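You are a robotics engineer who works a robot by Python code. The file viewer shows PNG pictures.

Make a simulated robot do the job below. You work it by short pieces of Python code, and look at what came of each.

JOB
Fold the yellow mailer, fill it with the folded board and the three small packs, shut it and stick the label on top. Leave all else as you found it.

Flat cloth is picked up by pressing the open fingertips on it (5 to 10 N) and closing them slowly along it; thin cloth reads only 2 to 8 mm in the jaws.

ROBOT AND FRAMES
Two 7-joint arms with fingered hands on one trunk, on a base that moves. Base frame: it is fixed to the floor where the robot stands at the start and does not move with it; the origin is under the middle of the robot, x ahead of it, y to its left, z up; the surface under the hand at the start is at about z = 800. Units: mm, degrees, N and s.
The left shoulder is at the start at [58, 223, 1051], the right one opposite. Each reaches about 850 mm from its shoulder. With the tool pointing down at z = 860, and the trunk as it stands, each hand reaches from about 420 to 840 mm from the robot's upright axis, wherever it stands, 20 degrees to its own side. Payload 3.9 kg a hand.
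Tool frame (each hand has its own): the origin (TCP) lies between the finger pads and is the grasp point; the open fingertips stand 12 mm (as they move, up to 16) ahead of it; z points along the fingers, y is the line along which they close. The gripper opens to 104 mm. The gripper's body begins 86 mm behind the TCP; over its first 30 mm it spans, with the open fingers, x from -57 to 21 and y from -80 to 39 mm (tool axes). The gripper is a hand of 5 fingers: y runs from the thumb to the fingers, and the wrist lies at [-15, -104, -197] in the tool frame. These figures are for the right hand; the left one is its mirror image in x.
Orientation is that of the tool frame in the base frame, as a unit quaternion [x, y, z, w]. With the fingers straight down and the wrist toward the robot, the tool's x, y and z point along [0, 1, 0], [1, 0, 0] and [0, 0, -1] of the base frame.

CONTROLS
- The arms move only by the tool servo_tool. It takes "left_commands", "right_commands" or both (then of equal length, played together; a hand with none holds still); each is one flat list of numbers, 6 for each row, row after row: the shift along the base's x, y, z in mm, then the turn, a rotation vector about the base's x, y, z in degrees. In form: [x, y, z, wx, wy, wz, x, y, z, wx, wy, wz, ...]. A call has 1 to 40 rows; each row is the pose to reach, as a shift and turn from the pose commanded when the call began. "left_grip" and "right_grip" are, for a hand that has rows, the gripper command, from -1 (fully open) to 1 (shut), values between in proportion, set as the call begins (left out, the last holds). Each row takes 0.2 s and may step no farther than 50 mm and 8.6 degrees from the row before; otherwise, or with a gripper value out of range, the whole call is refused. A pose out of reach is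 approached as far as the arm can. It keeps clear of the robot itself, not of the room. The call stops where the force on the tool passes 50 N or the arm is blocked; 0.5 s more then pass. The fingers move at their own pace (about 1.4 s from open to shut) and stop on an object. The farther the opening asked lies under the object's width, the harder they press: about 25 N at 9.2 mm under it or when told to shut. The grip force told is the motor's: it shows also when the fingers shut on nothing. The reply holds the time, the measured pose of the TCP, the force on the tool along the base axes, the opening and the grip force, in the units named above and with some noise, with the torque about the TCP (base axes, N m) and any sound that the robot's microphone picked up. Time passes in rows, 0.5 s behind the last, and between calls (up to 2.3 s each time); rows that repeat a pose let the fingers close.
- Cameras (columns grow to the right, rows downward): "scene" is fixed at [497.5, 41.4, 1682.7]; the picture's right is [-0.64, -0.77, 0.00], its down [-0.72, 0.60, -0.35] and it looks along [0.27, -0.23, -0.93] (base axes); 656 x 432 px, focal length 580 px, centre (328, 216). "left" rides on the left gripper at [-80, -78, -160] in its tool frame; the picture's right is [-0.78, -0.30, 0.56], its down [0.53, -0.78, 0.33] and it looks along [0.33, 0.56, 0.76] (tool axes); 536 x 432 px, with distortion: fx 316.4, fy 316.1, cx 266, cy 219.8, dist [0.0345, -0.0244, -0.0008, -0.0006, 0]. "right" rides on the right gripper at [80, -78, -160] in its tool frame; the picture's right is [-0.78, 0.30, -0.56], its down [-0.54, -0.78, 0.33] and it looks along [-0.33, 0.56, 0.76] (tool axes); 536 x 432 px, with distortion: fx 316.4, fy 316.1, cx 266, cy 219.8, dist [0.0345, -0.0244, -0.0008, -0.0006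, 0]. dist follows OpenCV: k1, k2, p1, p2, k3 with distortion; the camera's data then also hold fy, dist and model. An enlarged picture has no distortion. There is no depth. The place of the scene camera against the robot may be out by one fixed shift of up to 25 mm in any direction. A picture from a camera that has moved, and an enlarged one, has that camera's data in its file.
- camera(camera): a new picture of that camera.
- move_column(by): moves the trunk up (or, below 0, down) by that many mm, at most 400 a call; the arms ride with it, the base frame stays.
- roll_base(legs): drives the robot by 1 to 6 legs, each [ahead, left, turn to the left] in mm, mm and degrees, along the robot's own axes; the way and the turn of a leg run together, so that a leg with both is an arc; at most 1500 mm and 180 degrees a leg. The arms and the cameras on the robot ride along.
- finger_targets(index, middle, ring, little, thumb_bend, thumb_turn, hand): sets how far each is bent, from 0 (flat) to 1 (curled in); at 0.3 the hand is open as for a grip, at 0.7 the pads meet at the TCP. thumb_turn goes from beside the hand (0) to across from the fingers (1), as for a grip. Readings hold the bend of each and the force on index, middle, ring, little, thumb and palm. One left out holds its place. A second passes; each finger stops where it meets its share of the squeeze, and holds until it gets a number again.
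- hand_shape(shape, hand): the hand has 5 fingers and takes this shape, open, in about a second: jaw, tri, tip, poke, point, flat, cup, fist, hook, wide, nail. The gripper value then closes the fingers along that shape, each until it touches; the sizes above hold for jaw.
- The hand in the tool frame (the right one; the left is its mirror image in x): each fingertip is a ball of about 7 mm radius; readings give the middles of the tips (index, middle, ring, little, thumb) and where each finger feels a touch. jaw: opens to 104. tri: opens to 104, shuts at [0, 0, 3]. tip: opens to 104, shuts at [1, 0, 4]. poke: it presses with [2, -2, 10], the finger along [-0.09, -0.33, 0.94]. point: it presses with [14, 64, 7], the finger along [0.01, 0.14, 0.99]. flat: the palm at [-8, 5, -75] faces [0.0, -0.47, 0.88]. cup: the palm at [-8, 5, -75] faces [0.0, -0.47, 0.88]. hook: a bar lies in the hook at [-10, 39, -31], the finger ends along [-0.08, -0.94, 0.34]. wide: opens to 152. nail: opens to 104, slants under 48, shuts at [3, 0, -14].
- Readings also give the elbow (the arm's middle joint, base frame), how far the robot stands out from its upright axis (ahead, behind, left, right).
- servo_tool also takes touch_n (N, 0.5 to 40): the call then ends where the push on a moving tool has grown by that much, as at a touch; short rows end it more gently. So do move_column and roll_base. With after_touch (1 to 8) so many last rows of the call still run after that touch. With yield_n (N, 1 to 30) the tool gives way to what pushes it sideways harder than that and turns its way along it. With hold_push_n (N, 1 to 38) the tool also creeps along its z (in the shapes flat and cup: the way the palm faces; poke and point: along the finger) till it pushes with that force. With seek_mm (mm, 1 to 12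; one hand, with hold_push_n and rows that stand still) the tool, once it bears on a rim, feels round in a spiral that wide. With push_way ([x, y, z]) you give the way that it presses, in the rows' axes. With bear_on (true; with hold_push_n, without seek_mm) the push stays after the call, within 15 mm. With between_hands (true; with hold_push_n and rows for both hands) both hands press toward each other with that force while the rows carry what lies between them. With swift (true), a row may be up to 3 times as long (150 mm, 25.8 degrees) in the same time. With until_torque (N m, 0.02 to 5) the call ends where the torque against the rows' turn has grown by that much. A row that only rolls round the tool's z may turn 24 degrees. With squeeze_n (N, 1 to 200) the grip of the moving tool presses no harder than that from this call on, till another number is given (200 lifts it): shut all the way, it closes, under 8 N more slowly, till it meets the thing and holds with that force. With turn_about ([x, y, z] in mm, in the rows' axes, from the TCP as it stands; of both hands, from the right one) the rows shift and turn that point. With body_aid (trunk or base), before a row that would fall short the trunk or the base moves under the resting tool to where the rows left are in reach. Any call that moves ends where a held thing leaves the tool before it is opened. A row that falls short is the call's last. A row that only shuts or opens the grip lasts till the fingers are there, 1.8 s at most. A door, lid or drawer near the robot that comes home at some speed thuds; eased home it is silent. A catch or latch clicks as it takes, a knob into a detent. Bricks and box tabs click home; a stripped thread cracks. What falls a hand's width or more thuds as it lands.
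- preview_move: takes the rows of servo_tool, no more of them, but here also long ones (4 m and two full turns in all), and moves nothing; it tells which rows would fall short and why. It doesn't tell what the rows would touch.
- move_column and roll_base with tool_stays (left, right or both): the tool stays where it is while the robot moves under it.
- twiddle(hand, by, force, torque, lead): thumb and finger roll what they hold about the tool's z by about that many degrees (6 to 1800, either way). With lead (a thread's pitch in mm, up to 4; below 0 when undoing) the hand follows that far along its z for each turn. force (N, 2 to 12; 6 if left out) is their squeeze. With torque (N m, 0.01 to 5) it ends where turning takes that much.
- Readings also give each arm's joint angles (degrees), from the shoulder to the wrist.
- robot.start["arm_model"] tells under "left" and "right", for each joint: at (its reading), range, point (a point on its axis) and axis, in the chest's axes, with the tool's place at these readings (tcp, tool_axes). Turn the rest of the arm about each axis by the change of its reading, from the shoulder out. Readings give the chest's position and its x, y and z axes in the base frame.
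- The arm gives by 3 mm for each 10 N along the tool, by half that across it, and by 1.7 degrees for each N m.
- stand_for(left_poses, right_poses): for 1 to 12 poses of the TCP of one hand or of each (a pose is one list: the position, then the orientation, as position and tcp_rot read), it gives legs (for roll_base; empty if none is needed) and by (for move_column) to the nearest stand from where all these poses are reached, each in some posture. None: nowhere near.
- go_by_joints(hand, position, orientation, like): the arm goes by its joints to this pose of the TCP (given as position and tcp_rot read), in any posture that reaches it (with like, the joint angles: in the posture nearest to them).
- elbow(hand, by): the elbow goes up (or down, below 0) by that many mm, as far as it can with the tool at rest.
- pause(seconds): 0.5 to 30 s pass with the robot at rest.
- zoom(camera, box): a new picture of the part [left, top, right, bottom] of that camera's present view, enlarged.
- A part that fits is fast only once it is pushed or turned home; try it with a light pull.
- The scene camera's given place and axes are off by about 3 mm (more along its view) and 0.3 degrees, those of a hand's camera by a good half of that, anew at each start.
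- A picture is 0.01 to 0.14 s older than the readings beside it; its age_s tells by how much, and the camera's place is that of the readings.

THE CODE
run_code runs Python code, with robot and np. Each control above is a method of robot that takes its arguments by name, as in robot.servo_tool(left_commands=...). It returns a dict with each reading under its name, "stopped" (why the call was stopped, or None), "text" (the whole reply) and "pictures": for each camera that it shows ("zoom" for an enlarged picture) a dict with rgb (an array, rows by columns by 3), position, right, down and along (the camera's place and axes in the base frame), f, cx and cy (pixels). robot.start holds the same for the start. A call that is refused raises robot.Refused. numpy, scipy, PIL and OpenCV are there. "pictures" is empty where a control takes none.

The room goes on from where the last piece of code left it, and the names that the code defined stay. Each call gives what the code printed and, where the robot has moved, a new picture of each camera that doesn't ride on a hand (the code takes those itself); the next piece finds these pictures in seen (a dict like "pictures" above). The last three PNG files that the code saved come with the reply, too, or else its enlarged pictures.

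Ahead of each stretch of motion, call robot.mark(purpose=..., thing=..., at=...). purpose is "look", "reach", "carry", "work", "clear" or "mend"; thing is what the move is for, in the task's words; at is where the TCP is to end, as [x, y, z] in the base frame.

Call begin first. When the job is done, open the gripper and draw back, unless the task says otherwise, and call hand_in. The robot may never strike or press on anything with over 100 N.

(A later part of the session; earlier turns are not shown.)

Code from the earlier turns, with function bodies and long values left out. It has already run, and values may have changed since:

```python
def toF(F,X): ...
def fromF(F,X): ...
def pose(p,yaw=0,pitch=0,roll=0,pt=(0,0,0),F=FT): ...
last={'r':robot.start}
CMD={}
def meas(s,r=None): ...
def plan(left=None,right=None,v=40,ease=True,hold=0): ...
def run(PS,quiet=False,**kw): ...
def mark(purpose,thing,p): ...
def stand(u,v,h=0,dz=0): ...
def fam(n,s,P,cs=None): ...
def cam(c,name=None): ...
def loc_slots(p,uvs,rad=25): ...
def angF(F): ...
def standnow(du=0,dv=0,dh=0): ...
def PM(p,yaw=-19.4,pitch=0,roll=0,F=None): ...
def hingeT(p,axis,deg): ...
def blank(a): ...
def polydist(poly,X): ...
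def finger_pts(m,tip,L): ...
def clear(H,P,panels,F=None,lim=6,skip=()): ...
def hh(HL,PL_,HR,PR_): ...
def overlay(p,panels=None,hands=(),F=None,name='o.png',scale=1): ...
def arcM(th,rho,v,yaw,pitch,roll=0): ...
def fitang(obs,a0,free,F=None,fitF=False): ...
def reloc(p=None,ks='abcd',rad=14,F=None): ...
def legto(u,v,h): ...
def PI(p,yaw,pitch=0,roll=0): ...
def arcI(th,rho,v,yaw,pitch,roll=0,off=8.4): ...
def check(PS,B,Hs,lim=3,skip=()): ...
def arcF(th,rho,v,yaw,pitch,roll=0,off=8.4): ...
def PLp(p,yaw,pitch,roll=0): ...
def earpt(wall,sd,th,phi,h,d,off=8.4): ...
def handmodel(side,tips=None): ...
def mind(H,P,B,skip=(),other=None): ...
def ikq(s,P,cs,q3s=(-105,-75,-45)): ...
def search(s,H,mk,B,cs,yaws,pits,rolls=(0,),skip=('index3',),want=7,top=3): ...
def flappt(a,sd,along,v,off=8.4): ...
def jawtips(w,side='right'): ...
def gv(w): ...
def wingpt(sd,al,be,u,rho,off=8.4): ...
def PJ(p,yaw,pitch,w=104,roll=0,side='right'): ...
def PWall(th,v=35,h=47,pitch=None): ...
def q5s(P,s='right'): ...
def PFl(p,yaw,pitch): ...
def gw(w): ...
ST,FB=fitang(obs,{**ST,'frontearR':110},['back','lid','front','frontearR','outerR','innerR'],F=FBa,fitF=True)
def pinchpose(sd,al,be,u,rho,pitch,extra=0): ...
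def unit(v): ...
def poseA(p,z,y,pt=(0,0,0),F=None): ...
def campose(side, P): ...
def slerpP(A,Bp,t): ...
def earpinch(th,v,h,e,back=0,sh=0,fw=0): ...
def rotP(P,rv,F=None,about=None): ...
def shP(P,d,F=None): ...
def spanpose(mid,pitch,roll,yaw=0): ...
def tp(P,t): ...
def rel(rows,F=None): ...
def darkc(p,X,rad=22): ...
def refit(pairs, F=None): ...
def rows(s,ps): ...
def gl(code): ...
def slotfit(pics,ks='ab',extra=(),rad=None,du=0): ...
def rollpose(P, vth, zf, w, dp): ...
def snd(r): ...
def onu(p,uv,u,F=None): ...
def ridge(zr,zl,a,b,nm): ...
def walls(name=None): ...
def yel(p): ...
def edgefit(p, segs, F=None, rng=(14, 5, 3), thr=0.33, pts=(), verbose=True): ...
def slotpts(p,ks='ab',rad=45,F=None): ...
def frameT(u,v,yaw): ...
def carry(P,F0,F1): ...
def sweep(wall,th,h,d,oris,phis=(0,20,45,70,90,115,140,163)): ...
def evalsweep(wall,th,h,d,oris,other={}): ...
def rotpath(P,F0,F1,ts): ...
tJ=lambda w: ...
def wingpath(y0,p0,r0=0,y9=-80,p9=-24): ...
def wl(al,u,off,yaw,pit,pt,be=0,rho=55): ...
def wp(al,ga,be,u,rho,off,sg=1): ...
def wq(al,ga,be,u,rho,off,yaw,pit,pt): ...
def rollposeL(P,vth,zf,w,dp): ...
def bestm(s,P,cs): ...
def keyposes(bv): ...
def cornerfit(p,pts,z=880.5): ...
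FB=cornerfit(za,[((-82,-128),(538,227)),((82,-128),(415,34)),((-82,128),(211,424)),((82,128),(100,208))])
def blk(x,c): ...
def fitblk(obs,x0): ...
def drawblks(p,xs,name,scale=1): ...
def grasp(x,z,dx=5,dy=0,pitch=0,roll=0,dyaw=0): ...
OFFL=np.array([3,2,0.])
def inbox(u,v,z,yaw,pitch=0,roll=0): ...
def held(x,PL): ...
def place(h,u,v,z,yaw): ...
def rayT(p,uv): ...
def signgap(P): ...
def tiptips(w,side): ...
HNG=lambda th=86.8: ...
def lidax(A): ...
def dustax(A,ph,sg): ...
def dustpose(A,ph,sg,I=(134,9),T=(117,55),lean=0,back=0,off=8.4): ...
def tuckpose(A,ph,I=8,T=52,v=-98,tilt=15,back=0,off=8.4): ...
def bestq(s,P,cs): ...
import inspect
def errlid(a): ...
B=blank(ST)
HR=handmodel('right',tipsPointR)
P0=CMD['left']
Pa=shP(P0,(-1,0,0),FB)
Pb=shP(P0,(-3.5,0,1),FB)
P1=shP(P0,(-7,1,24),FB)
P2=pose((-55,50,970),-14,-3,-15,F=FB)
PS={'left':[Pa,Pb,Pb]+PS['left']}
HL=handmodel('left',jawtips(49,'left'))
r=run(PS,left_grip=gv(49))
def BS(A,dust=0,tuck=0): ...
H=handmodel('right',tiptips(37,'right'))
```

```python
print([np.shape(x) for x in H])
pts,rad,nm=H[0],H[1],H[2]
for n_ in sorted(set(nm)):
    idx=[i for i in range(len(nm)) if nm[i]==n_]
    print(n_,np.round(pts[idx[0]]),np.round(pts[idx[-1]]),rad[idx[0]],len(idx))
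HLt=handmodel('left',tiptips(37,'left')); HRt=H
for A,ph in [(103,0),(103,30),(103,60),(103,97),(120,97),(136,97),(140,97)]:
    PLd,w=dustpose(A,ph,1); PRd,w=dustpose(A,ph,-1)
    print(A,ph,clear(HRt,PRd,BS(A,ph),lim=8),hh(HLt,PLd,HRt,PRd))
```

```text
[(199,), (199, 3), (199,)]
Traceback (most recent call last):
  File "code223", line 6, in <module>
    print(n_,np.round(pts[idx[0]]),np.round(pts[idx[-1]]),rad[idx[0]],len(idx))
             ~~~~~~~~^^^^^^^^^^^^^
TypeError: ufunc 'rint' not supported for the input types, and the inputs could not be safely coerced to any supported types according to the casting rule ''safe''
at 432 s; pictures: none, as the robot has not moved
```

```python
nm,pts,rad=H
for n_ in sorted(set(nm)):
    idx=[i for i in range(len(nm)) if nm[i]==n_]
    print(n_,np.round(pts[idx[0]]),np.round(pts[idx[-1]]),rad[idx[0]],len(idx))
HLt=handmodel('left',tiptips(37,'left')); HRt=H
for A,ph in [(103,0),(103,30),(103,60),(103,97),(120,97),(136,97),(140,97)]:
    PLd,w=dustpose(A,ph,1); PRd,w=dustpose(A,ph,-1)
    print(A,ph,clear(HRt,PRd,BS(A,ph),lim=8),hh(HLt,PLd,HRt,PRd))
```

```text
cam [  85.  -87. -171.] [  86.  -88. -173.] 20.0 2
index1 [  9.  22. -74.] [  5.  45. -35.] 10.0 10
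index2 [  5.  45. -35.] [  3.  39. -10.] 10.0 6
index3 [  3.  39. -10.] [ 1. 26.  4.] 8.5 4
little1 [-47.  12. -78.] [-42.   7. -40.] 10.0 8
little2 [-42.   7. -40.] [-39. -11. -50.] 10.0 5
little3 [-39. -11. -50.] [-37. -10. -67.] 8.5 4
middle1 [-11.  24. -76.] [-10.  18. -24.] 10.0 11
middle2 [-10.  18. -24.] [ -9.  -8. -37.] 10.0 6
middle3 [ -9.  -8. -37.] [ -9.  -7. -57.] 8.5 4
palm [  6.  16. -82.] [ -33.  -42. -122.] 16.0 58
ring1 [-29.  22. -74.] [-27.   9. -29.] 10.0 10
ring2 [-27.   9. -29.] [-25. -13. -44.] 10.0 6
ring3 [-25. -13. -44.] [-25. -10. -63.] 8.5 4
stalk [ -15.  -72. -152.] [  86.  -88. -173.] 8.0 21
thenar [  8. -30. -96.] [  8. -40. -63.] 17.0 7
thumb1 [  8. -40. -63.] [  5. -37. -24.] 10.0 8
thumb2 [  5. -37. -24.] [  0. -26.   3.] 9.0 6
wrist [ -15.  -55. -132.] [ -15. -104. -197.] 32.0 17
wristjoint [ -15. -104. -197.] [ -15. -106. -200.] 54.0 2
103 0 {'index1-tuck': 7, 'index2-dustR': 3, 'index2-lid': 4, 'index2-tuck': 6, 'index3-dustR': 1, 'index3-lid': 4, 'index3-tuck': 8, 'middle1-dustR': 3, 'middle2-dustR': 3, 'thumb1-dustR': 7, 'thumb2-dustR': 0} (221, 'index2', 'index2')
103 30 {'index1-tuck': 5, 'index2-dustR': 3, 'index2-lid': 3, 'index2-tuck': 4, 'index3-dustR': 1, 'index3-lid': 3, 'index3-tuck': 6, 'middle1-dustR': 3, 'middle2-dustR': 3, 'thumb1-dustR': 7, 'thumb2-dustR': 0} (206, 'index2', 'index2')
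103 60 {'index1-tuck': 1, 'index2-dustR': 3, 'index2-lid': -1, 'index2-tuck': 0, 'index3-dustR': 1, 'index3-lid': 0, 'index3-tuck': 3, 'middle1-dustR': 3, 'middle2-dustR': 3, 'thumb1-dustR': 7, 'thumb2-dustR': 0} (193, 'index1', 'index1')
103 97 {'index1-lid': 7, 'index1-tuck': -7, 'index2-dustR': 3, 'index2-lid': -9, 'index2-tuck': -8, 'index3-dustR': 1, 'index3-lid': -8, 'index3-tuck': -2, 'middle1-dustR': 3, 'middle2-dustR': 3, 'thumb1-dustR': 7, 'thumb2-dustR': 0} (81, 'cam', 'cam')
120 97 {'index1-lid': 7, 'index1-tuck': -7, 'index2-dustR': 3, 'index2-lid': -9, 'index2-tuck': -8, 'index3-dustR': 1, 'index3-lid': -8, 'index3-tuck': -2, 'middle1-dustR': 3, 'middle2-dustR': 3, 'thumb1-dustR': 7, 'thumb2-dustR': 0} (81, 'cam', 'cam')
136 97 {'index1-lid': 7, 'index1-tuck': -7, 'index2-dustR': 3, 'index2-lid': -9, 'index2-tuck': -8, 'index3-dustR': 1, 'index3-lid': -8, 'index3-tuck': -2, 'middle1-dustR': 3, 'middle2-dustR': 3, 'thumb1-dustR': 7, 'thumb2-dustR': 0} (81, 'cam', 'cam')
140 97 {'index1-lid': 7, 'index1-tuck': -7, 'index2-dustR': 3, 'index2-lid': -9, 'index2-tuck': -8, 'index3-dustR': 1, 'index3-lid': -8, 'index3-tuck': -2, 'middle1-dustR': 3, 'middle2-dustR': 3, 'thumb1-dustR': 7, 'thumb2-dustR': 0} (81, 'cam', 'cam')
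at 432 s; pictures: none, as the robot has not moved
```

```python
def mincl(c,excl=()):
    v=[(x,k) for k,x in c.items() if not any(k.startswith(e) for e in excl)]
    return min(v) if v else (99,'')
res=[]
for Il in (130,133,136):
  for Iw in (14,17,20):
    for dl in (17,23,29):
      for Tw in (55,59):
        for lean in (-10,-5,0,5,10):
            P,w=dustpose(103,97,-1,I=(Il,Iw),T=(Il-dl,Tw),lean=lean)
            Hh=handmodel('right',tiptips(w,'right'))
            c=clear(Hh,P,BS(103,97),lim=10)
            m=mincl(c,('index3-dustR','thumb2-dustR'))
            res.append((m[0],m[1],Il,Iw,dl,Tw,lean,round(w),c.get('index3-dustR'),c.get('thumb2-dustR')))
res.sort(reverse=True)
for x in res[:30]: print(x)
```

```text
(6, 'index2-dustR', 136, 20, 29, 59, 10, 36, 1, 0)
(6, 'index2-dustR', 136, 20, 29, 55, 10, 33, 1, 0)
(5, 'index2-lid', 136, 20, 23, 59, 10, 33, 1, 0)
(5, 'index2-lid', 136, 20, 23, 55, 10, 30, 1, 0)
(5, 'index2-lid', 136, 20, 23, 55, 5, 30, 1, 0)
(5, 'index2-lid', 133, 20, 23, 55, 10, 30, 1, 0)
(5, 'index2-dustR', 136, 20, 29, 59, 5, 36, 1, 0)
(5, 'index2-dustR', 136, 20, 29, 55, 5, 33, 1, 0)
(5, 'index2-dustR', 136, 20, 23, 59, 5, 33, 1, 0)
(5, 'index2-dustR', 136, 20, 23, 59, 0, 33, 1, 0)
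(5, 'index2-dustR', 136, 20, 23, 55, 0, 30, 1, 0)
(5, 'index2-dustR', 133, 20, 23, 59, 10, 33, 1, 0)
(4, 'middle1-dustR', 133, 20, 29, 59, 10, 36, 1, 0)
(4, 'middle1-dustR', 133, 20, 23, 55, 5, 30, 1, 0)
(4, 'index2-lid', 136, 17, 29, 59, 10, 39, 1, -1)
(4, 'index2-lid', 136, 17, 29, 59, 5, 39, 1, 0)
(4, 'index2-lid', 136, 17, 29, 55, 10, 36, 1, 0)
(4, 'index2-lid', 136, 17, 29, 55, 5, 36, 1, 0)
(4, 'index2-dustR', 136, 20, 29, 59, 0, 36, 1, 0)
(4, 'index2-dustR', 136, 20, 29, 59, -5, 36, 1, 0)
(4, 'index2-dustR', 136, 20, 29, 55, 0, 33, 1, 0)
(4, 'index2-dustR', 136, 20, 29, 55, -5, 33, 1, 0)
(4, 'index2-dustR', 136, 20, 23, 59, -5, 33, 1, 0)
(4, 'index2-dustR', 136, 20, 23, 55, -5, 30, 1, 0)
(4, 'index2-dustR', 136, 17, 29, 55, 0, 36, 1, 0)
(4, 'index2-dustR', 133, 20, 29, 59, 5, 36, 1, 0)
(4, 'index2-dustR', 133, 20, 29, 55, 5, 33, 1, 0)
(4, 'index2-dustR', 133, 20, 23, 59, 5, 33, 1, 0)
(4, 'index2-dustR', 133, 20, 23, 55, 0, 30, 1, 0)
(3, 'middle1-dustR', 133, 20, 29, 55, 10, 33, 1, 0)
at 432 s; pictures: none, as the robot has not moved
```

```python
DI=(133,19); DT=(109,57); DLEAN=5
print(lidax(103),dustax(103,0,-1),dustax(103,90,-1))
def evec(A): 
    return np.array([np.cos(np.radians(A)),0,np.sin(np.radians(A))])
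def nvec(A):
    return np.array([-np.sin(np.radians(A)),0,np.cos(np.radians(A))])
def rotAbout(P,axis_box,deg,pt_box):
    from scipy.spatial.transform import Rotation as Ro
    Rm=Ro.from_rotvec(np.radians(deg)*(FB[1]@np.asarray(axis_box,float))).as_matrix()
    c=fromF(FB,pt_box)
    return (c+Rm@(P[0]-c),Rm@P[1])
def dp(A,ph,sg,lag=0,about='thumb',up=0,sh=(0,0,0)):
    P,w=dustpose(A,ph,sg,I=DI,T=DT,lean=DLEAN)
    tips=tiptips(w,'left' if sg>0 else 'right')
    c=tp(P,tips[4]) if about=='thumb' else tp(P,(tips[4]+tips[0])/2)
    P=rotAbout(P,evec(A),-sg*lag,c)
    P=shP(P,evec(A)*up+np.array(sh)*np.array([1,sg,1]),FB)
    return P
_,WD=dustpose(103,0,1,I=DI,T=DT,lean=DLEAN); print('open',WD)
HLd=handmodel('left',tiptips(WD,'left')); HRd=handmodel('right',tiptips(WD,'right'))
tR=tiptips(WD,'right')
seq=[(103,0,25,'mid',45),(103,0,25,'mid',20),(103,0,25,'mid',0),(103,0,0,'mid',0),(103,30,0,'thumb',0),(103,60,2,'thumb',0),(103,100,8,'thumb',0),(120,100,8,'thumb',0),(138,100,8,'thumb',0)]
cs=stand(90,95,4,120)
for A,ph,lag,ab,up in seq:
    PLd=dp(A,ph,1,lag,ab,up); PRd=dp(A,ph,-1,lag,ab,up)
    print(A,ph,'I',np.round(tp(PRd,tR[0])),'T',np.round(tp(PRd,tR[4])),'W',np.round(tp(PRd,(-15,-104,-197))),clear(HRd,PRd,BS(A,ph),lim=6),hh(HLd,PLd,HRd,PRd),'m',bestm('left',PLd,cs),bestm('right',PRd,cs))
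```

```text
(array([-0.2,  0. ,  1. ]), array([-1. ,  0. , -0.2])) (array([-0.2,  0. ,  1. ]), array([ 0., -1.,  0.]), array([ 1. , -0. ,  0.2])) (array([-0.2,  0. ,  1. ]), array([-1. , -0. , -0.2]), array([ 0., -1.,  0.]))
open 32.98166316417142
103 0 I [  29. -141. 1049.] T [  66. -168. 1034.] W [ 159. -282. 1192.] {} (254, 'little1', 'little1') m 4 -7
103 0 I [  35. -141. 1025.] T [  72. -168. 1009.] W [ 164. -282. 1168.] {} (254, 'little1', 'little1') m 3 -99
103 0 I [  39. -141. 1005.] T [  76. -168.  990.] W [ 169. -282. 1149.] {'middle1-dustR': 3, 'middle2-dustR': 3} (254, 'little1', 'little1') m 0 -99
103 0 I [  46. -136. 1007.] T [  69. -174.  988.] W [ 104. -330. 1133.] {'index2-dustR': 4, 'index3-dustR': 1, 'middle1-dustR': 4, 'middle2-dustR': 4, 'thumb2-dustR': 0} (247, 'index2', 'index2') m 24 22
103 30 I [  38. -129. 1005.] T [  40. -171.  982.] W [ -10. -339. 1107.] {'index2-dustR': 4, 'index3-dustR': 1, 'middle1-dustR': 4, 'middle2-dustR': 4, 'thumb2-dustR': 0} (229, 'index2', 'index2') m 50 38
103 60 I [  34. -117. 1004.] T [  17. -153.  976.] W [-108. -292. 1085.] {'index2-dustR': 6, 'index3-dustR': 2, 'middle1-dustR': 4, 'middle2-dustR': 4, 'thumb2-dustR': 0} (206, 'index2', 'index2') m 27 30
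103 100 I [  37.  -99. 1005.] T [   4. -115.  973.] W [-180. -176. 1068.] {'index2-lid': 6, 'middle1-dustR': 3, 'middle2-dustR': 3, 'thumb2-dustR': 0} (106, 'cam', 'cam') m 16 13
120 100 I [  3. -99. 985.] T [ -19. -115.  946.] W [-223. -176.  982.] {'index2-lid': 6, 'middle1-dustR': 3, 'middle2-dustR': 3, 'thumb2-dustR': 0} (106, 'cam', 'cam') m 16 14
138 100 I [-26. -99. 954.] T [ -35. -115.  910.] W [-240. -176.  882.] {'index2-lid': 6, 'middle1-dustR': 3, 'middle2-dustR': 3, 'thumb2-dustR': 0} (106, 'cam', 'cam') m 29 27
at 432 s; pictures: none, as the robot has not moved
```

```python
def HN3(): 
    h=HNG(); return np.array([h[0],0,h[1]]) if len(h)==2 else np.array(h)
print(HNG())
def tuckax(A,ph):
    e,n=evec(A),nvec(A); c,s=np.cos(np.radians(ph)),np.sin(np.radians(ph))
    O=HN3()+159*e
    return O, c*e+s*n, -s*e+c*n     # crease, along the tuck, inside normal
def tk(A,ph,I=20,T=58,vi=-98,vt=-85,tilt=0,offi=8.4,offt=8.4):
    O,wd,ni=tuckax(A,ph)
    pi=O+I*wd+offi*ni+np.array([0,vi,0]); pt=O+T*wd-offt*ni+np.array([0,vt,0])
    y=unit(pi-pt); z=np.array([0,1.,0]); z=unit(z-y*(z@y))
    x=np.cross(y,z); sgn=np.sign(x@ni)
    z=z*np.cos(np.radians(tilt))+sgn*x*np.sin(np.radians(tilt))   # tilt>0: hand comes from the flap's back
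    w=np.linalg.norm(pi-pt)-15
    tips=tiptips(w,'right')
    return poseA((pi+pt)/2,z,y,(tips[0]+tips[4])/2),w
res=[]
for I in (16,20,24):
  for T in (56,60):
    for vi in (-100,-96):
      for dv in (0,10,20):
        for tilt in (-10,0,10,20):
            ms=[]
            for ph in (0,70):
                P,w=tk(137,ph,I,T,vi,vi+dv,tilt)
                Hh=handmodel('right',tiptips(w,'right'))
                c=clear(Hh,P,BS(137,88,ph),lim=12)
                ms.append(mincl(c,('index3-tuck','thumb2-tuck')))
            m=min(ms)
            res.append((m[0],m[1],I,T,vi,dv,tilt,round(w),c.get('index3-tuck'),c.get('thumb2-tuck')))
res.sort(reverse=True)
for x in res[:40]: print(x)
```

```text
[ 85.4   0.  879.8]
(0, 'middle2-tuck', 24, 56, -96, 20, -10, 26, 0, 0)
(0, 'index2-tuck', 24, 60, -100, 20, 0, 29, -1, 0)
(0, 'index2-tuck', 24, 56, -100, 20, 0, 26, 0, 0)
(0, 'index2-dustR', 24, 60, -96, 20, -10, 29, 0, 0)
(0, 'index2-dustR', 24, 60, -100, 20, -10, 29, 0, 0)
(0, 'index2-dustR', 24, 56, -100, 20, -10, 26, 0, 0)
(-1, 'index2-tuck', 24, 60, -100, 20, 10, 29, -2, 0)
(-1, 'index2-tuck', 24, 56, -100, 20, 10, 26, -2, 0)
(-1, 'index2-dustR', 20, 56, -100, 20, 10, 29, -2, 0)
(-2, 'middle2-tuck', 24, 60, -96, 20, 0, 29, -1, 0)
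(-2, 'middle2-tuck', 20, 60, -96, 20, 0, 33, -1, 0)
(-2, 'index2-tuck', 20, 60, -100, 20, 10, 33, -2, 0)
(-2, 'index2-dustR', 24, 60, -96, 10, 10, 26, -1, 0)
(-2, 'index2-dustR', 24, 60, -100, 10, 10, 26, -1, 0)
(-2, 'index2-dustR', 24, 56, -96, 10, 10, 22, 0, 0)
(-2, 'index2-dustR', 24, 56, -100, 10, 20, 22, -2, 0)
(-2, 'index2-dustR', 24, 56, -100, 10, 10, 22, 0, 0)
(-2, 'index2-dustR', 20, 60, -96, 20, -10, 33, 0, 0)
(-2, 'index2-dustR', 20, 60, -100, 20, 0, 33, -1, 0)
(-2, 'index2-dustR', 20, 56, -96, 20, -10, 29, 0, 0)
(-2, 'index2-dustR', 20, 56, -100, 20, 0, 29, -1, 0)
(-3, 'middle2-tuck', 24, 56, -96, 20, 0, 26, 0, 0)
(-3, 'middle2-tuck', 20, 56, -96, 20, 0, 29, -1, 0)
(-3, 'index2-tuck', 24, 60, -96, 20, 10, 29, -3, 0)
(-3, 'index2-tuck', 24, 60, -100, 20, 20, 29, -3, 0)
(-3, 'index2-tuck', 24, 60, -100, 10, 20, 26, -2, 0)
(-3, 'index2-tuck', 24, 56, -96, 20, 10, 26, -2, 0)
(-3, 'index2-tuck', 24, 56, -100, 20, 20, 26, -3, 0)
(-3, 'index2-tuck', 20, 60, -96, 20, 10, 33, -3, 0)
(-3, 'index2-tuck', 20, 56, -96, 20, 10, 29, -3, 0)
(-3, 'index2-tuck', 20, 56, -100, 20, 20, 29, -3, 0)
(-3, 'index2-tuck', 16, 56, -96, 20, 10, 33, -3, 0)
(-3, 'index2-dustR', 24, 60, -96, 10, 0, 26, 0, 0)
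(-3, 'index2-dustR', 24, 60, -100, 10, 0, 26, 0, 0)
(-3, 'index2-dustR', 24, 56, -100, 10, 0, 22, 0, 0)
(-3, 'index2-dustR', 20, 60, -100, 20, -10, 33, 0, 0)
(-3, 'index2-dustR', 20, 60, -100, 10, 20, 30, -3, 0)
(-3, 'index2-dustR', 20, 56, -100, 20, -10, 29, 0, 0)
(-3, 'index2-dustR', 20, 56, -100, 10, 20, 26, -2, 0)
(-3, 'index2-dustR', 16, 60, -96, 20, 0, 36, -1, 0)
at 432 s; pictures: none, as the robot has not moved
```

```python
res=[]
for I in (28,32,36):
  for T in (60,):
    for vi in (-102,-99,-96):
      for dv in (5,10,15,20,25):
        for tilt in (-20,-10,-5,0,5,10):
            ms=[]
            for ph in (0,75):
                P,w=tk(137,ph,I,T,vi,vi+dv,tilt)
                Hh=handmodel('right',tiptips(w,'right'))
                c=clear(Hh,P,BS(137,88,ph),lim=12)
                ms.append(mincl(c,('index3-tuck','thumb2-tuck','index2-tuck')))
            m=min(ms)
            res.append((m[0],m[1],I,T,vi,dv,tilt,round(w),c.get('index3-tuck'),c.get('index2-tuck'),c.get('thumb2-tuck')))
res.sort(reverse=True)
for x in [x for x in res if (x[9] is None or x[9]>=0)][:40]: print(x)
```

```text
(5, 'middle2-tuck', 36, 60, -102, 20, -10, 20, 0, 3, 0)
(5, 'index2-dustR', 36, 60, -99, 20, -20, 20, 0, 4, 0)
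(5, 'index2-dustR', 36, 60, -102, 20, -20, 20, 0, 5, 0)
(5, 'index2-dustR', 36, 60, -102, 15, 10, 18, 0, 1, 0)
(4, 'middle2-tuck', 36, 60, -102, 25, -20, 24, 0, 4, 0)
(4, 'middle2-tuck', 36, 60, -102, 20, -5, 20, 0, 3, 0)
(4, 'index2-dustR', 36, 60, -99, 15, -5, 18, 0, 2, 0)
(4, 'index2-dustR', 36, 60, -102, 15, 5, 18, 0, 2, 0)
(4, 'index2-dustR', 36, 60, -102, 15, 0, 18, 0, 3, 0)
(4, 'index2-dustR', 36, 60, -102, 15, -5, 18, 0, 3, 0)
(4, 'index2-dustR', 36, 60, -102, 15, -10, 18, 0, 4, 0)
(4, 'index2-dustR', 32, 60, -102, 25, -20, 26, 0, 4, 0)
(4, 'index2-dustR', 32, 60, -102, 20, -5, 23, 0, 3, 0)
(3, 'middle2-tuck', 36, 60, -96, 20, -20, 20, 0, 3, 0)
(3, 'middle2-tuck', 36, 60, -96, 15, -10, 18, 0, 2, 0)
(3, 'middle2-tuck', 36, 60, -99, 25, -20, 24, 0, 3, 0)
(3, 'middle2-tuck', 36, 60, -99, 20, -10, 20, 0, 2, 0)
(3, 'middle2-tuck', 36, 60, -99, 15, 10, 18, 0, 0, 0)
(3, 'middle2-tuck', 36, 60, -99, 15, 5, 18, 0, 0, 0)
(3, 'middle2-tuck', 36, 60, -99, 15, 0, 18, 0, 1, 0)
(3, 'middle2-tuck', 36, 60, -102, 25, -10, 24, 0, 3, 0)
(3, 'middle2-tuck', 36, 60, -102, 20, 10, 20, -1, 1, 0)
(3, 'middle2-tuck', 36, 60, -102, 20, 5, 20, -1, 1, 0)
(3, 'middle2-tuck', 36, 60, -102, 20, 0, 20, 0, 2, 0)
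(3, 'middle2-tuck', 32, 60, -99, 25, -20, 26, 0, 3, 0)
(3, 'middle2-tuck', 32, 60, -102, 25, -10, 26, 0, 3, 0)
(3, 'middle2-tuck', 32, 60, -102, 20, 10, 23, -1, 0, 0)
(3, 'middle2-tuck', 32, 60, -102, 20, 5, 23, -1, 1, 0)
(3, 'middle2-tuck', 32, 60, -102, 20, 0, 23, 0, 2, 0)
(3, 'index2-dustR', 36, 60, -99, 15, -10, 18, 0, 3, 0)
(3, 'index2-dustR', 36, 60, -99, 15, -20, 18, 0, 5, 0)
(3, 'index2-dustR', 36, 60, -102, 15, -20, 18, 0, 6, 0)
(3, 'index2-dustR', 32, 60, -99, 20, -10, 23, 0, 2, 0)
(3, 'index2-dustR', 32, 60, -102, 20, -10, 23, 0, 3, 0)
(3, 'index2-dustR', 28, 60, -102, 25, -10, 29, 0, 3, 0)
(2, 'middle2-tuck', 36, 60, -96, 15, -5, 18, 0, 1, 0)
(2, 'middle2-tuck', 36, 60, -99, 20, -5, 20, 0, 1, 0)
(2, 'middle2-tuck', 32, 60, -99, 20, -5, 23, 0, 1, 0)
(2, 'middle2-tuck', 32, 60, -102, 25, -5, 26, 0, 2, 0)
(2, 'middle1-tuck', 36, 60, -102, 25, -5, 24, 0, 2, 0)
at 432 s; pictures: none, as the robot has not moved
```

```python
def dpx(A,ph,sg,I,T,lean,lag=0):
    P,w=dustpose(A,ph,sg,I=I,T=T,lean=lean)
    tips=tiptips(w,'left' if sg>0 else 'right')
    return rotAbout(P,evec(A),-sg*lag,tp(P,tips[4])),w
for I,T in [((133,19),(109,57)),((131,24),(107,59)),((130,28),(106,59)),((131,24),(101,59)),((130,28),(112,59))]:
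    for tr in (30,37,44):
        out=[]
        for ph,lag in [(30,0),(45,0),(60,2),(80,5),(100,8)]:
            P,w=dpx(103,ph,-1,I,T,5,lag)
            c=clear(handmodel('right',tiptips(w,'right')),P,BS(103,ph,tr),lim=15)
            out.append(min([v for k,v in c.items() if k.endswith('tuck')]+[15]))
        print(I,T,tr,out, mincl(c,('index3-dustR','thumb2-dustR')))
for A in (138,141,144):
    P=dp(A,100,-1,8); print(A,clear(HRd,P,BS(A,100),lim=14))
```

```text
(133, 19) (109, 57) 30 [11, 8, 6, 5, 1] (1, 'index1-tuck')
(133, 19) (109, 57) 37 [9, 5, 3, 2, -2] (-2, 'index1-tuck')
(133, 19) (109, 57) 44 [8, 2, -1, -2, -6] (-6, 'index1-tuck')
(131, 24) (107, 59) 30 [15, 13, 12, 11, 6] (3, 'middle1-dustR')
(131, 24) (107, 59) 37 [15, 11, 8, 7, 3] (3, 'index1-tuck')
(131, 24) (107, 59) 44 [13, 8, 4, 3, -1] (-1, 'index1-tuck')
(130, 28) (106, 59) 30 [15, 15, 15, 15, 12] (3, 'middle1-dustR')
(130, 28) (106, 59) 37 [15, 15, 13, 11, 8] (3, 'middle1-dustR')
(130, 28) (106, 59) 44 [15, 13, 9, 7, 4] (3, 'middle1-dustR')
(131, 24) (101, 59) 30 [15, 15, 15, 15, 11] (2, 'middle1-dustR')
(131, 24) (101, 59) 37 [15, 15, 13, 11, 8] (2, 'middle1-dustR')
(131, 24) (101, 59) 44 [15, 13, 9, 7, 4] (2, 'middle1-dustR')
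(130, 28) (112, 59) 30 [15, 14, 13, 12, 7] (4, 'middle1-dustR')
(130, 28) (112, 59) 37 [15, 11, 9, 8, 4] (4, 'index1-tuck')
(130, 28) (112, 59) 44 [13, 8, 5, 4, 0] (0, 'index1-tuck')
138 {'index1-tuck': 12, 'index2-dustR': 10, 'index2-lid': 6, 'index2-tuck': 7, 'index3-dustR': 6, 'index3-lid': 6, 'index3-tuck': 8, 'middle1-dustR': 3, 'middle2-dustR': 3, 'thumb1-dustR': 8, 'thumb2-dustR': 0}
141 {'index1-tuck': 12, 'index2-dustR': 10, 'index2-lid': 6, 'index2-tuck': 7, 'index3-dustR': 6, 'index3-lid': 6, 'index3-tuck': 8, 'middle1-dustR': 3, 'middle2-dustR': 3, 'thenar-front': 11, 'thenar-frontearR': 13, 'thumb1-dustR': 8, 'thumb1-front': 8, 'thumb1-frontearR': 10, 'thumb1-innerR': 6, 'thumb1-outerR': 9, 'thumb1-stripR': 6, 'thumb2-dustR': 0, 'thumb2-frontearR': 10, 'thumb2-innerR': 7, 'thumb2-outerR': 9, 'thumb2-stripR': 7}
144 {'index1-tuck': 12, 'index2-dustR': 10, 'index2-lid': 6, 'index2-tuck': 7, 'index3-dustR': 6, 'index3-lid': 6, 'index3-tuck': 8, 'middle1-dustR': 3, 'middle2-dustR': 3, 'thenar-front': 5, 'thenar-frontearR': 7, 'thenar-innerR': 13, 'thenar-outerR': 10, 'thenar-stripR': 13, 'thumb1-dustR': 8, 'thumb1-front': -1, 'thumb1-frontearR': 2, 'thumb1-innerR': -2, 'thumb1-outerR': 1, 'thumb1-stripR': -2, 'thumb2-dustR': 0, 'thumb2-front': 14, 'thumb2-frontearR': 3, 'thumb2-innerR': -1, 'thumb2-outerR': 3, 'thumb2-stripR': -1}
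at 432 s; pictures: none, as the robot has not moved
```

```python
TK=dict(I=33,T=60,vi=-101,vt=-81,tilt=-8)
def cp(A,ph,gam,w=47,T=42,vc=-40,yaw=0):
    O,wd,ni=tuckax(A,ph); pt=O+T*wd-8.4*ni+np.array([0,vc,0])
    g=np.radians(gam); z=np.array([np.cos(g),0,-np.sin(g)]); y=np.array([np.sin(g),0,np.cos(g)])
    P=poseA(pt,z,y,tiptips(w,'right')[4])
    return rotAbout(P,-nvec(A),yaw,pt) if yaw else P
def backstop(v0=-36,du=0,dz=0,leanb=8,leanl=10):
    z=unit(np.array([-np.tan(np.radians(leanb)),-np.tan(np.radians(leanl)),-1.])); y=np.array([0,-1.,0]); y=unit(y-z*(y@z))
    t=tiptips(104,'left')
    return poseA(np.array([93.5+du,v0,862+dz])+np.array(OFFL if len(OFFL)==3 else list(OFFL)+[0]),z,y,(t[0]+t[4])/2)
print(OFFL, tiptips(104,'left'))
LP={'app':dp(101,0,1,12,'mid',40),'in':dp(101,0,1,12,'mid',0),'f103':dp(103,100,1,8),'f120':dp(120,100,1,8),'f141':dp(141,100,1,8),'back':backstop(leanl=0)}
RP={'app':dp(101,0,-1,12,'mid',40),'in':dp(101,0,-1,12,'mid',0),'f103':dp(103,100,-1,8),'f120':dp(120,100,-1,8),'f141':dp(141,100,-1,8),
    't0':tk(132,0,**TK)[0],'t72':tk(132,72,**TK)[0],'c40':cp(132,40,79),'c104':cp(137,104,76),'c160':cp(160,104,53)}
for st in [(90,95,4,120),(90,95,4,60),(60,95,4,120),(130,95,4,120),(130,95,4,60),(60,95,4,60),(30,95,4,60)]:
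    cs=stand(*st)
    print(st,{k:bestm('left',P,cs) for k,P in LP.items()},{k:bestm('right',P,cs) for k,P in RP.items()})
```

```text
[3. 2. 0.] [[ -1.   59.5   4. ]
 [  8.7  -7.3 -57.1]
 [ 24.6  -9.5 -62.8]
 [ 37.   -9.7 -67.1]
 [ -0.  -59.5   3. ]]
(90, 95, 4, 120) {'app': 14, 'in': 13, 'f103': 16, 'f120': 16, 'f141': 32, 'back': -99} {'app': 4, 'in': 3, 'f103': 13, 'f120': 14, 'f141': 30, 't0': 16, 't72': 11, 'c40': 17, 'c104': 16, 'c160': 11}
(90, 95, 4, 60) {'app': 11, 'in': 11, 'f103': 13, 'f120': 10, 'f141': 22, 'back': -99} {'app': 0, 'in': 1, 'f103': 10, 'f120': 7, 'f141': 20, 't0': 18, 't72': 3, 'c40': 19, 'c104': 15, 'c160': 5}
(60, 95, 4, 120) {'app': 3, 'in': -99, 'f103': 21, 'f120': 21, 'f141': 37, 'back': -99} {'app': -99, 'in': -99, 'f103': 19, 'f120': 19, 'f141': 34, 't0': 21, 't72': 16, 'c40': 22, 'c104': 21, 'c160': 16}
(130, 95, 4, 120) {'app': 21, 'in': 21, 'f103': 8, 'f120': 10, 'f141': 27, 'back': 24} {'app': 12, 'in': 13, 'f103': 5, 'f120': 8, 'f141': 25, 't0': 12, 't72': 6, 'c40': 9, 'c104': 9, 'c160': 6}
(130, 95, 4, 60) {'app': 19, 'in': 19, 'f103': 5, 'f120': 3, 'f141': 17, 'back': 26} {'app': 9, 'in': 10, 'f103': 2, 'f120': 0, 'f141': 15, 't0': 12, 't72': -3, 'c40': 12, 'c104': 8, 'c160': 0}
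(60, 95, 4, 60) {'app': -99, 'in': -99, 'f103': 19, 'f120': 15, 'f141': 27, 'back': -99} {'app': -99, 'in': -99, 'f103': 16, 'f120': 13, 'f141': 24, 't0': 22, 't72': 8, 'c40': 24, 'c104': 21, 'c160': 10}
(30, 95, 4, 60) {'app': -99, 'in': -99, 'f103': 25, 'f120': 21, 'f141': 32, 'back': -99} {'app': -99, 'in': -99, 'f103': 22, 'f120': 18, 'f141': 29, 't0': 26, 't72': 13, 'c40': 30, 'c104': 27, 'c160': 15}
at 432 s; pictures: none, as the robot has not moved
```

```python
am=robot.start['arm_model']
for s in ('left','right'):
    a=am[s]
    print(s,[j['range'] for j in (a['joints'] if 'joints' in a else [a[k] for k in a if isinstance(a[k],dict) and 'range' in a[k]])])
cs=stand(105,95,4,140)
print(cs)
for k,P in LP.items(): print('L',k,bestq('left',P,cs))
for k,P in RP.items(): print('R',k,bestq('right',P,cs))
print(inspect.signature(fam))
```

```text
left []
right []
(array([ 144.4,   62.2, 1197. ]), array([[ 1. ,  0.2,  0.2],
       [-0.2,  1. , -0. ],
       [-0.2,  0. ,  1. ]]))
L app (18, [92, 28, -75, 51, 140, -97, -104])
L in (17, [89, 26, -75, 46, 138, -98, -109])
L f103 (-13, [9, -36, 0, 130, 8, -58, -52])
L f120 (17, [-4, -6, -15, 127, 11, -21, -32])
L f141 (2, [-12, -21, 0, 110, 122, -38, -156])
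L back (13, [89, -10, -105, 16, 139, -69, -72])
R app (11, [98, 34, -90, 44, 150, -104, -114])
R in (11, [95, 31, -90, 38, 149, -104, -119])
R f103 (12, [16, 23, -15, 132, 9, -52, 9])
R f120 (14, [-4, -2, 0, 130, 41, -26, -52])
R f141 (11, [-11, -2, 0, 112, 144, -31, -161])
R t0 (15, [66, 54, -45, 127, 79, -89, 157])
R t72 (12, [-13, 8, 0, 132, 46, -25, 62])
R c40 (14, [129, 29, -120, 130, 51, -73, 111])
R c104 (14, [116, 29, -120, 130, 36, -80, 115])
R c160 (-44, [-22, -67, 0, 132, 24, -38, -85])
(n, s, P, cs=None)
at 432 s; pictures: none, as the robot has not moved
```

```python
print(am['left']); print(am['right'])
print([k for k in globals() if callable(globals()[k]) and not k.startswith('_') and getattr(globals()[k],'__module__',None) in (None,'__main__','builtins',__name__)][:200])
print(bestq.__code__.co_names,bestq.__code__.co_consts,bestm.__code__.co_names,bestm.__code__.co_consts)
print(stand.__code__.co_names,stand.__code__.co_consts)
```

```text
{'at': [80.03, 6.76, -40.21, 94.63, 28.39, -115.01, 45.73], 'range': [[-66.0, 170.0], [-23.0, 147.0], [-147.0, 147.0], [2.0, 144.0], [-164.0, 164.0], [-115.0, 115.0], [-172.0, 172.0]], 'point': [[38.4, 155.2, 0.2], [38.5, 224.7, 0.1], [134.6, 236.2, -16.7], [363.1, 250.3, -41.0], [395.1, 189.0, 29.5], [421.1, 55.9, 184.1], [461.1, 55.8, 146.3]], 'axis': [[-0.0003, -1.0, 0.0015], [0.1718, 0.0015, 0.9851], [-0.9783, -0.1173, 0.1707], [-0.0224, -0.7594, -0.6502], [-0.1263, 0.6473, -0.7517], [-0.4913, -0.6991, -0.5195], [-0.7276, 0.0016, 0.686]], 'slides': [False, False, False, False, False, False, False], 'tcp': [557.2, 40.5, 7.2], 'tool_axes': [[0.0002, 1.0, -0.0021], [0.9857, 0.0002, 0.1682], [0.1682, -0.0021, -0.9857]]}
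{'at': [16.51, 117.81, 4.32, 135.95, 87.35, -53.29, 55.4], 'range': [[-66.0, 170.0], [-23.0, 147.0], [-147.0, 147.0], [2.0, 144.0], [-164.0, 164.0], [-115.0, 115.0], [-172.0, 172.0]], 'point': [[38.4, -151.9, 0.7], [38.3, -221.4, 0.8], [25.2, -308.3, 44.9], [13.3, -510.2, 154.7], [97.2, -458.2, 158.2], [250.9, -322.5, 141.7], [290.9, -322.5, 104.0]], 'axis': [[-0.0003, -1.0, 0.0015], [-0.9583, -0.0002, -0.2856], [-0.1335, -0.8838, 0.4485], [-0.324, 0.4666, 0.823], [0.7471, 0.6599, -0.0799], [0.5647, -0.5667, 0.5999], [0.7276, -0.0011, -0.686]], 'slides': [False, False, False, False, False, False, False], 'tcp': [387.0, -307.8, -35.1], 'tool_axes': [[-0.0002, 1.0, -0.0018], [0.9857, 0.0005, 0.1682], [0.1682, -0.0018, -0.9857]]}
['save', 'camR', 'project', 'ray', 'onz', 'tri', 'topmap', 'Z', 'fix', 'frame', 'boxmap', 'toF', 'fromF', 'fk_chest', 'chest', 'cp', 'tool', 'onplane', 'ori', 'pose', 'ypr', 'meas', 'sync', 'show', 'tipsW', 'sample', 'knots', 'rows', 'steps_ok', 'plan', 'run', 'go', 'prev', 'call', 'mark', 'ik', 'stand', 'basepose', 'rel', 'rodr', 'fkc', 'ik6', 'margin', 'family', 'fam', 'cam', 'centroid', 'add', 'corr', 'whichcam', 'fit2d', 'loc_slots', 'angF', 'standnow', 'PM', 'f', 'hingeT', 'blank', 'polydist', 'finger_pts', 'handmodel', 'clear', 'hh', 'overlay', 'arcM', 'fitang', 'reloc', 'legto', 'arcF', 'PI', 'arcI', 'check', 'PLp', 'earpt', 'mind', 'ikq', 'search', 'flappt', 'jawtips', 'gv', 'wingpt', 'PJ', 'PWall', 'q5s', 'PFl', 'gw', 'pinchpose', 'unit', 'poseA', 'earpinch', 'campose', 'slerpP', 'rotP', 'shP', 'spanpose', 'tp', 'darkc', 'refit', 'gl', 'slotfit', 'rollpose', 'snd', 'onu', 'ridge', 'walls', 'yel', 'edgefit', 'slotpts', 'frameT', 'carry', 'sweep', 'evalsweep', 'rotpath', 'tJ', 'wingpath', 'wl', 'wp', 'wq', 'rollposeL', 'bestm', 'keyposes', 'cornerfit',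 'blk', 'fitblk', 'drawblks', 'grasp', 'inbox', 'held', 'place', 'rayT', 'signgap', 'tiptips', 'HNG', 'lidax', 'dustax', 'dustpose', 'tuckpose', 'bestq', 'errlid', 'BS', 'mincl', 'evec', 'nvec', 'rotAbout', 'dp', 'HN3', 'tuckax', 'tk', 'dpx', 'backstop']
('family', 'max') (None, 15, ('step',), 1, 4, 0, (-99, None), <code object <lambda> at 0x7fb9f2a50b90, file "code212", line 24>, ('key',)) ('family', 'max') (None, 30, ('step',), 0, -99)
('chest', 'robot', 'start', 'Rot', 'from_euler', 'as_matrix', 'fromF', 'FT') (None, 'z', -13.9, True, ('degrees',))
at 432 s; pictures: none, as the robot has not moved
```

```python
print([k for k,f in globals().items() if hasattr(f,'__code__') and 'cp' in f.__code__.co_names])
from scipy.spatial.transform import Rotation as Ro
RNG=np.array(am['left']['range'])
def fkj(s,q):
    a=am[s]; Rm=np.eye(3); t=np.zeros(3); axs=[];ps=[]
    for i in range(7):
        ax=Rm@np.array(a['axis'][i]); p_=Rm@np.array(a['point'][i])+t
        axs.append(ax);ps.append(p_)
        Ri=Ro.from_rotvec(ax/np.linalg.norm(ax)*np.radians(q[i]-a['at'][i])).as_matrix()
        Rm=Ri@Rm; t=Ri@(t-p_)+p_
    X=Rm@np.array(a['tcp'])+t; Rt=Rm@np.array(a['tool_axes']).T
    J=np.zeros((6,7))
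    for i in range(7):
        J[:3,i]=np.cross(axs[i],X-ps[i])/200; J[3:,i]=axs[i]
    return X,Rt,J,ps
def follow(s,q,Ps,cs,verbose=False,ns=6.0):
    q=np.array(q,float); out=[]
    for P in Ps:
        Xt=cs[1].T@(P[0]-cs[0]); Rt=cs[1].T@P[1]
        for it in range(12):
            X,Rc,J,ps=fkj(s,q)
            e=np.r_[(Xt-X)/200,Ro.from_matrix(Rt@Rc.T).as_rotvec()]
            Ji=J.T@np.linalg.inv(J@J.T+1e-4*np.eye(6))
            dq=np.degrees(Ji@e)
            if it<6:
                g=np.exp(-(q-RNG[:,0])/12)-np.exp(-(RNG[:,1]-q)/12)
                n=(np.eye(7)-Ji@J)@g
                if np.linalg.norm(n)>1e-6: dq+=n/max(np.linalg.norm(n),0.02)*ns/6
            q=np.clip(q+np.clip(dq,-15,15),RNG[:,0],RNG[:,1])
        X,Rc,J,ps=fkj(s,q)
        err=np.linalg.norm(Xt-X)+np.degrees(np.linalg.norm(Ro.from_matrix(Rt@Rc.T).as_rotvec()))
        mg=np.minimum(q-RNG[:,0],RNG[:,1]-q)
        out.append((round(mg.min()),int(mg.argmin())+1,round(err),np.round(q).astype(int).tolist(),np.round(toF(FB,cs[0]+cs[1]@ps[3]))))
    return out,q
r=last['r']
cs0=standnow()
for s in ('left','right'):
    q=r[s+'_joint angles']; X,Rc,J,ps=fkj(s,q); print(s,q,np.round(cs0[0]+cs0[1]@X-meas(s)[0],1))
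print(r['chest position'],r['chest axes'],r['trunk travel left (down, up)'])
print(robot.start['chest position'],robot.start['chest axes'])
```

```text
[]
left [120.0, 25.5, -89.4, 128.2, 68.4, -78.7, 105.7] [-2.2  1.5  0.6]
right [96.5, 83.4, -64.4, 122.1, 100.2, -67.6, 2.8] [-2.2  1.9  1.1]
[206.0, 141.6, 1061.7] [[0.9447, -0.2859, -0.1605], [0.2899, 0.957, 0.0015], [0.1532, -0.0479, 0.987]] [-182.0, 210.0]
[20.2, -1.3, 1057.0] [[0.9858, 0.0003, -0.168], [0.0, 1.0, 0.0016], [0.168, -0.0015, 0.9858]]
at 432 s; pictures: none, as the robot has not moved
```

```python
def angd(P,Q): return np.degrees(np.linalg.norm(Ro.from_matrix(Q[1]@P[1].T).as_rotvec()))
def dens(Ps,mm=35,dg=7.5):
    out=[]
    for a,b in zip(Ps[:-1],Ps[1:]):
        n=max(1,int(np.ceil(max(np.linalg.norm(a[0]-b[0])/mm,angd(a,b)/dg))))
        out+=[slerpP(a,b,(i+1)/n) for i in range(n)]
    return out
def ride(P,c0,c1): 
    Rr=c1[1]@c0[1].T; return (c1[0]+Rr@(P[0]-c0[0]),Rr@P[1])
def dustpath(sg):
    return [dp(101,0,sg,12,'mid',40),dp(101,0,sg,12,'mid',0),dp(101,0,sg)]+[dp(101,ph,sg,8*max(0,ph-40)/60) for ph in (20,40,60,80)]+[dp(103,100,sg,8),dp(120,100,sg,8),dp(141,100,sg,8)]
def simall(st,show_=False):
    cs=stand(*st); res={}
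    for s,sg in (('left',1),('right',-1)):
        P0=ride(CMD[s],cs0,cs)
        D=dustpath(sg); Pe=D[-1]
        Pret=shP(Pe,evec(141)*55+nvec(141)*12,FB)
        segs={'toapp':[P0,D[0]],'dust':D,'ret':[Pe,Pret]}
        if s=='left':
            Pout=shP(Pret,(0,70,30),FB); Bk=backstop(leanl=15,leanb=0)
            segs['back']=[Pret,Pout,shP(Bk,(0,120,130),FB),shP(Bk,(5,0,40),FB),Bk]
        else:
            T0=tk(132,0,**TK)[0]
            segs['totuck']=[Pret,shP(Pret,(0,-60,20),FB),shP(T0,(0,-40,0),FB),T0]
            segs['tuck']=[tk(132,ph,**TK)[0] for ph in (0,24,48,72,36)]
            T1=segs['tuck'][-1]
            segs['toclose']=[T1,shP(T1,(0,-35,0),FB),shP(cp(132,36,79),(0,0,25),FB),cp(132,36,79)]
            segs['close']=[cp(132,36,79),cp(134,70,78),cp(137,104,76),cp(160,104,53)]
        q=r[s+'_joint angles']
        for k,Ps in segs.items():
            o,q=follow(s,q,dens(Ps),cs)
            m=min(o,key=lambda x:x[0]-x[2]); res[s[0]+':'+k]=(m[0],m[1],max(x[2] for x in o))
            if show_:
                print(s,k)
                for x in o[::3]+[o[-1]]: print('   ',x)
    return res
for st in [(90,95,4,120),(110,95,4,120),(110,95,4,180),(110,70,4,150),(110,120,4,150)]:
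    print(st,simall(st))
```

```text
(90, 95, 4, 120) {'l:toapp': (12, 6, 0), 'l:dust': (13, 6, 0), 'l:ret': (22, 4, 0), 'l:back': (12, 4, 0), 'r:toapp': (3, 6, 0), 'r:dust': (3, 6, 0), 'r:ret': (19, 4, 0), 'r:totuck': (0, 2, 303), 'r:tuck': (0, 2, 305), 'r:toclose': (1, 4, 0), 'r:close': (10, 4, 0)}
(110, 95, 4, 120) {'l:toapp': (15, 4, 0), 'l:dust': (11, 4, 0), 'l:ret': (20, 4, 0), 'l:back': (9, 4, 0), 'r:toapp': (8, 6, 0), 'r:dust': (9, 6, 0), 'r:ret': (17, 4, 0), 'r:totuck': (0, 2, 308), 'r:tuck': (0, 2, 311), 'r:toclose': (0, 4, 20), 'r:close': (7, 4, 0)}
(110, 95, 4, 180) {'l:toapp': (15, 4, 0), 'l:dust': (4, 2, 0), 'l:ret': (6, 2, 0), 'l:back': (9, 3, 0), 'r:toapp': (10, 6, 0), 'r:dust': (10, 6, 0), 'r:ret': (29, 4, 0), 'r:totuck': (0, 2, 302), 'r:tuck': (0, 2, 290), 'r:toclose': (2, 4, 0), 'r:close': (13, 4, 0)}
(110, 70, 4, 150) {'l:toapp': (14, 6, 0), 'l:dust': (6, 2, 0), 'l:ret': (9, 2, 0), 'l:back': (13, 3, 0), 'r:toapp': (11, 6, 0), 'r:dust': (12, 6, 0), 'r:ret': (18, 2, 0), 'r:totuck': (0, 2, 337), 'r:tuck': (0, 2, 326), 'r:toclose': (0, 4, 10), 'r:close': (7, 6, 0)}
(110, 120, 4, 150) {'l:toapp': (15, 4, 0), 'l:dust': (15, 4, 0), 'l:ret': (27, 4, 0), 'l:back': (12, 3, 0), 'r:toapp': (6, 6, 0), 'r:dust': (7, 6, 0), 'r:ret': (23, 4, 0), 'r:totuck': (0, 6, 74), 'r:tuck': (0, 4, 12), 'r:toclose': (0, 4, 0), 'r:close': (8, 4, 0)}
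at 432 s; pictures: none, as the robot has not moved
```

```python
def tk2(A,ph,I=28,T=60,vi=-100,vt=-88,tilt=0,side='right',offi=8.4,offt=8.4):
    # thumb = fulcrum inside at I, index on the back at T
    m=1 if side=='right' else -1
    O,wd,ni=tuckax(A,ph)
    pth=O+I*wd+offi*ni+np.array([0,m*vi,0]); pix=O+T*wd-offt*ni+np.array([0,m*vt,0])
    y=unit(pix-pth); z=np.array([0,m*1.,0]); z=unit(z-y*(z@y))
    x=np.cross(y,z); sgn=np.sign(x@ni)
    z=z*np.cos(np.radians(tilt))+sgn*x*np.sin(np.radians(tilt))
    w=np.linalg.norm(pix-pth)-15
    tips=tiptips(w,side)
    return poseA((pix+pth)/2,z,y,(tips[0]+tips[4])/2),w
res=[]
for I in (22,26,30,34):
  for T in (59,):
    for vi in (-101,-98):
      for dv in (-5,0,5,10,15,20,25):
        for tilt in (-20,-10,0,10,20):
            ms=[]
            for ph in (0,73):
                P,w=tk2(132,ph,I,T,vi,vi+dv,tilt)
                Hh=handmodel('right',tiptips(w,'right'))
                c=clear(Hh,P,BS(132,88,ph),lim=12)
                ms.append(mincl(c,('index3-tuck','thumb2-tuck')))
            m=min(ms)
            res.append((m[0],m[1],I,T,vi,dv,tilt,round(w),c.get('index3-tuck'),c.get('thumb2-tuck')))
res.sort(reverse=True)
for x in [x for x in res if x[9]>=-1 and x[8]>=-1][:30]: print(x)
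```

```text
(8, 'index2-tuck', 34, 59, -101, 15, 10, 19, 0, -1)
(8, 'index2-tuck', 34, 59, -101, 10, 10, 17, 0, 0)
(7, 'thumb2-dustR', 34, 59, -101, 5, 20, 16, 0, -1)
(7, 'thumb1-tuck', 34, 59, -98, 10, 10, 17, 0, -1)
(7, 'index2-tuck', 34, 59, -98, 20, 0, 21, 0, -1)
(7, 'index2-tuck', 34, 59, -98, 15, 0, 19, 0, 0)
(7, 'index2-tuck', 34, 59, -98, 10, 0, 17, 0, 0)
(7, 'index2-tuck', 34, 59, -101, 25, 0, 24, 0, -1)
(7, 'index2-tuck', 34, 59, -101, 20, 0, 21, 0, -1)
(7, 'index2-tuck', 34, 59, -101, 15, 0, 19, 0, 0)
(7, 'index2-tuck', 34, 59, -101, 10, 0, 17, 0, 0)
(7, 'index2-tuck', 30, 59, -98, 15, 10, 22, 0, -1)
(7, 'index2-tuck', 30, 59, -101, 15, 10, 22, 0, -1)
(7, 'index2-tuck', 30, 59, -101, 10, 10, 20, 0, 0)
(6, 'thumb2-dustR', 34, 59, -101, 5, 10, 16, 0, 0)
(6, 'thumb2-dustR', 30, 59, -98, 10, 10, 20, 0, 0)
(6, 'thumb2-dustR', 26, 59, -101, 15, 10, 25, 0, -1)
(6, 'thumb1-dustR', 34, 59, -98, 5, 20, 16, 0, -1)
(6, 'index2-tuck', 34, 59, -101, 10, -10, 17, 0, 0)
(6, 'index2-tuck', 30, 59, -98, 25, 0, 27, 0, -1)
(6, 'index2-tuck', 30, 59, -98, 20, 0, 24, 0, 0)
(6, 'index2-tuck', 30, 59, -98, 15, 0, 22, 0, 0)
(6, 'index2-tuck', 30, 59, -101, 25, 0, 27, 0, -1)
(6, 'index2-tuck', 30, 59, -101, 20, 0, 24, 0, 0)
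(6, 'index2-tuck', 30, 59, -101, 15, 0, 22, 0, 0)
(6, 'index2-tuck', 26, 59, -98, 15, 10, 25, 0, -1)
(5, 'thumb2-dustR', 34, 59, -101, 5, 0, 16, 0, 0)
(5, 'thumb2-dustR', 30, 59, -101, 10, 0, 20, 0, 0)
(5, 'thumb2-dustR', 30, 59, -101, 5, 20, 19, 0, -1)
(5, 'thumb2-dustR', 22, 59, -101, 20, 10, 30, 0, -1)
at 432 s; pictures: none, as the robot has not moved
```

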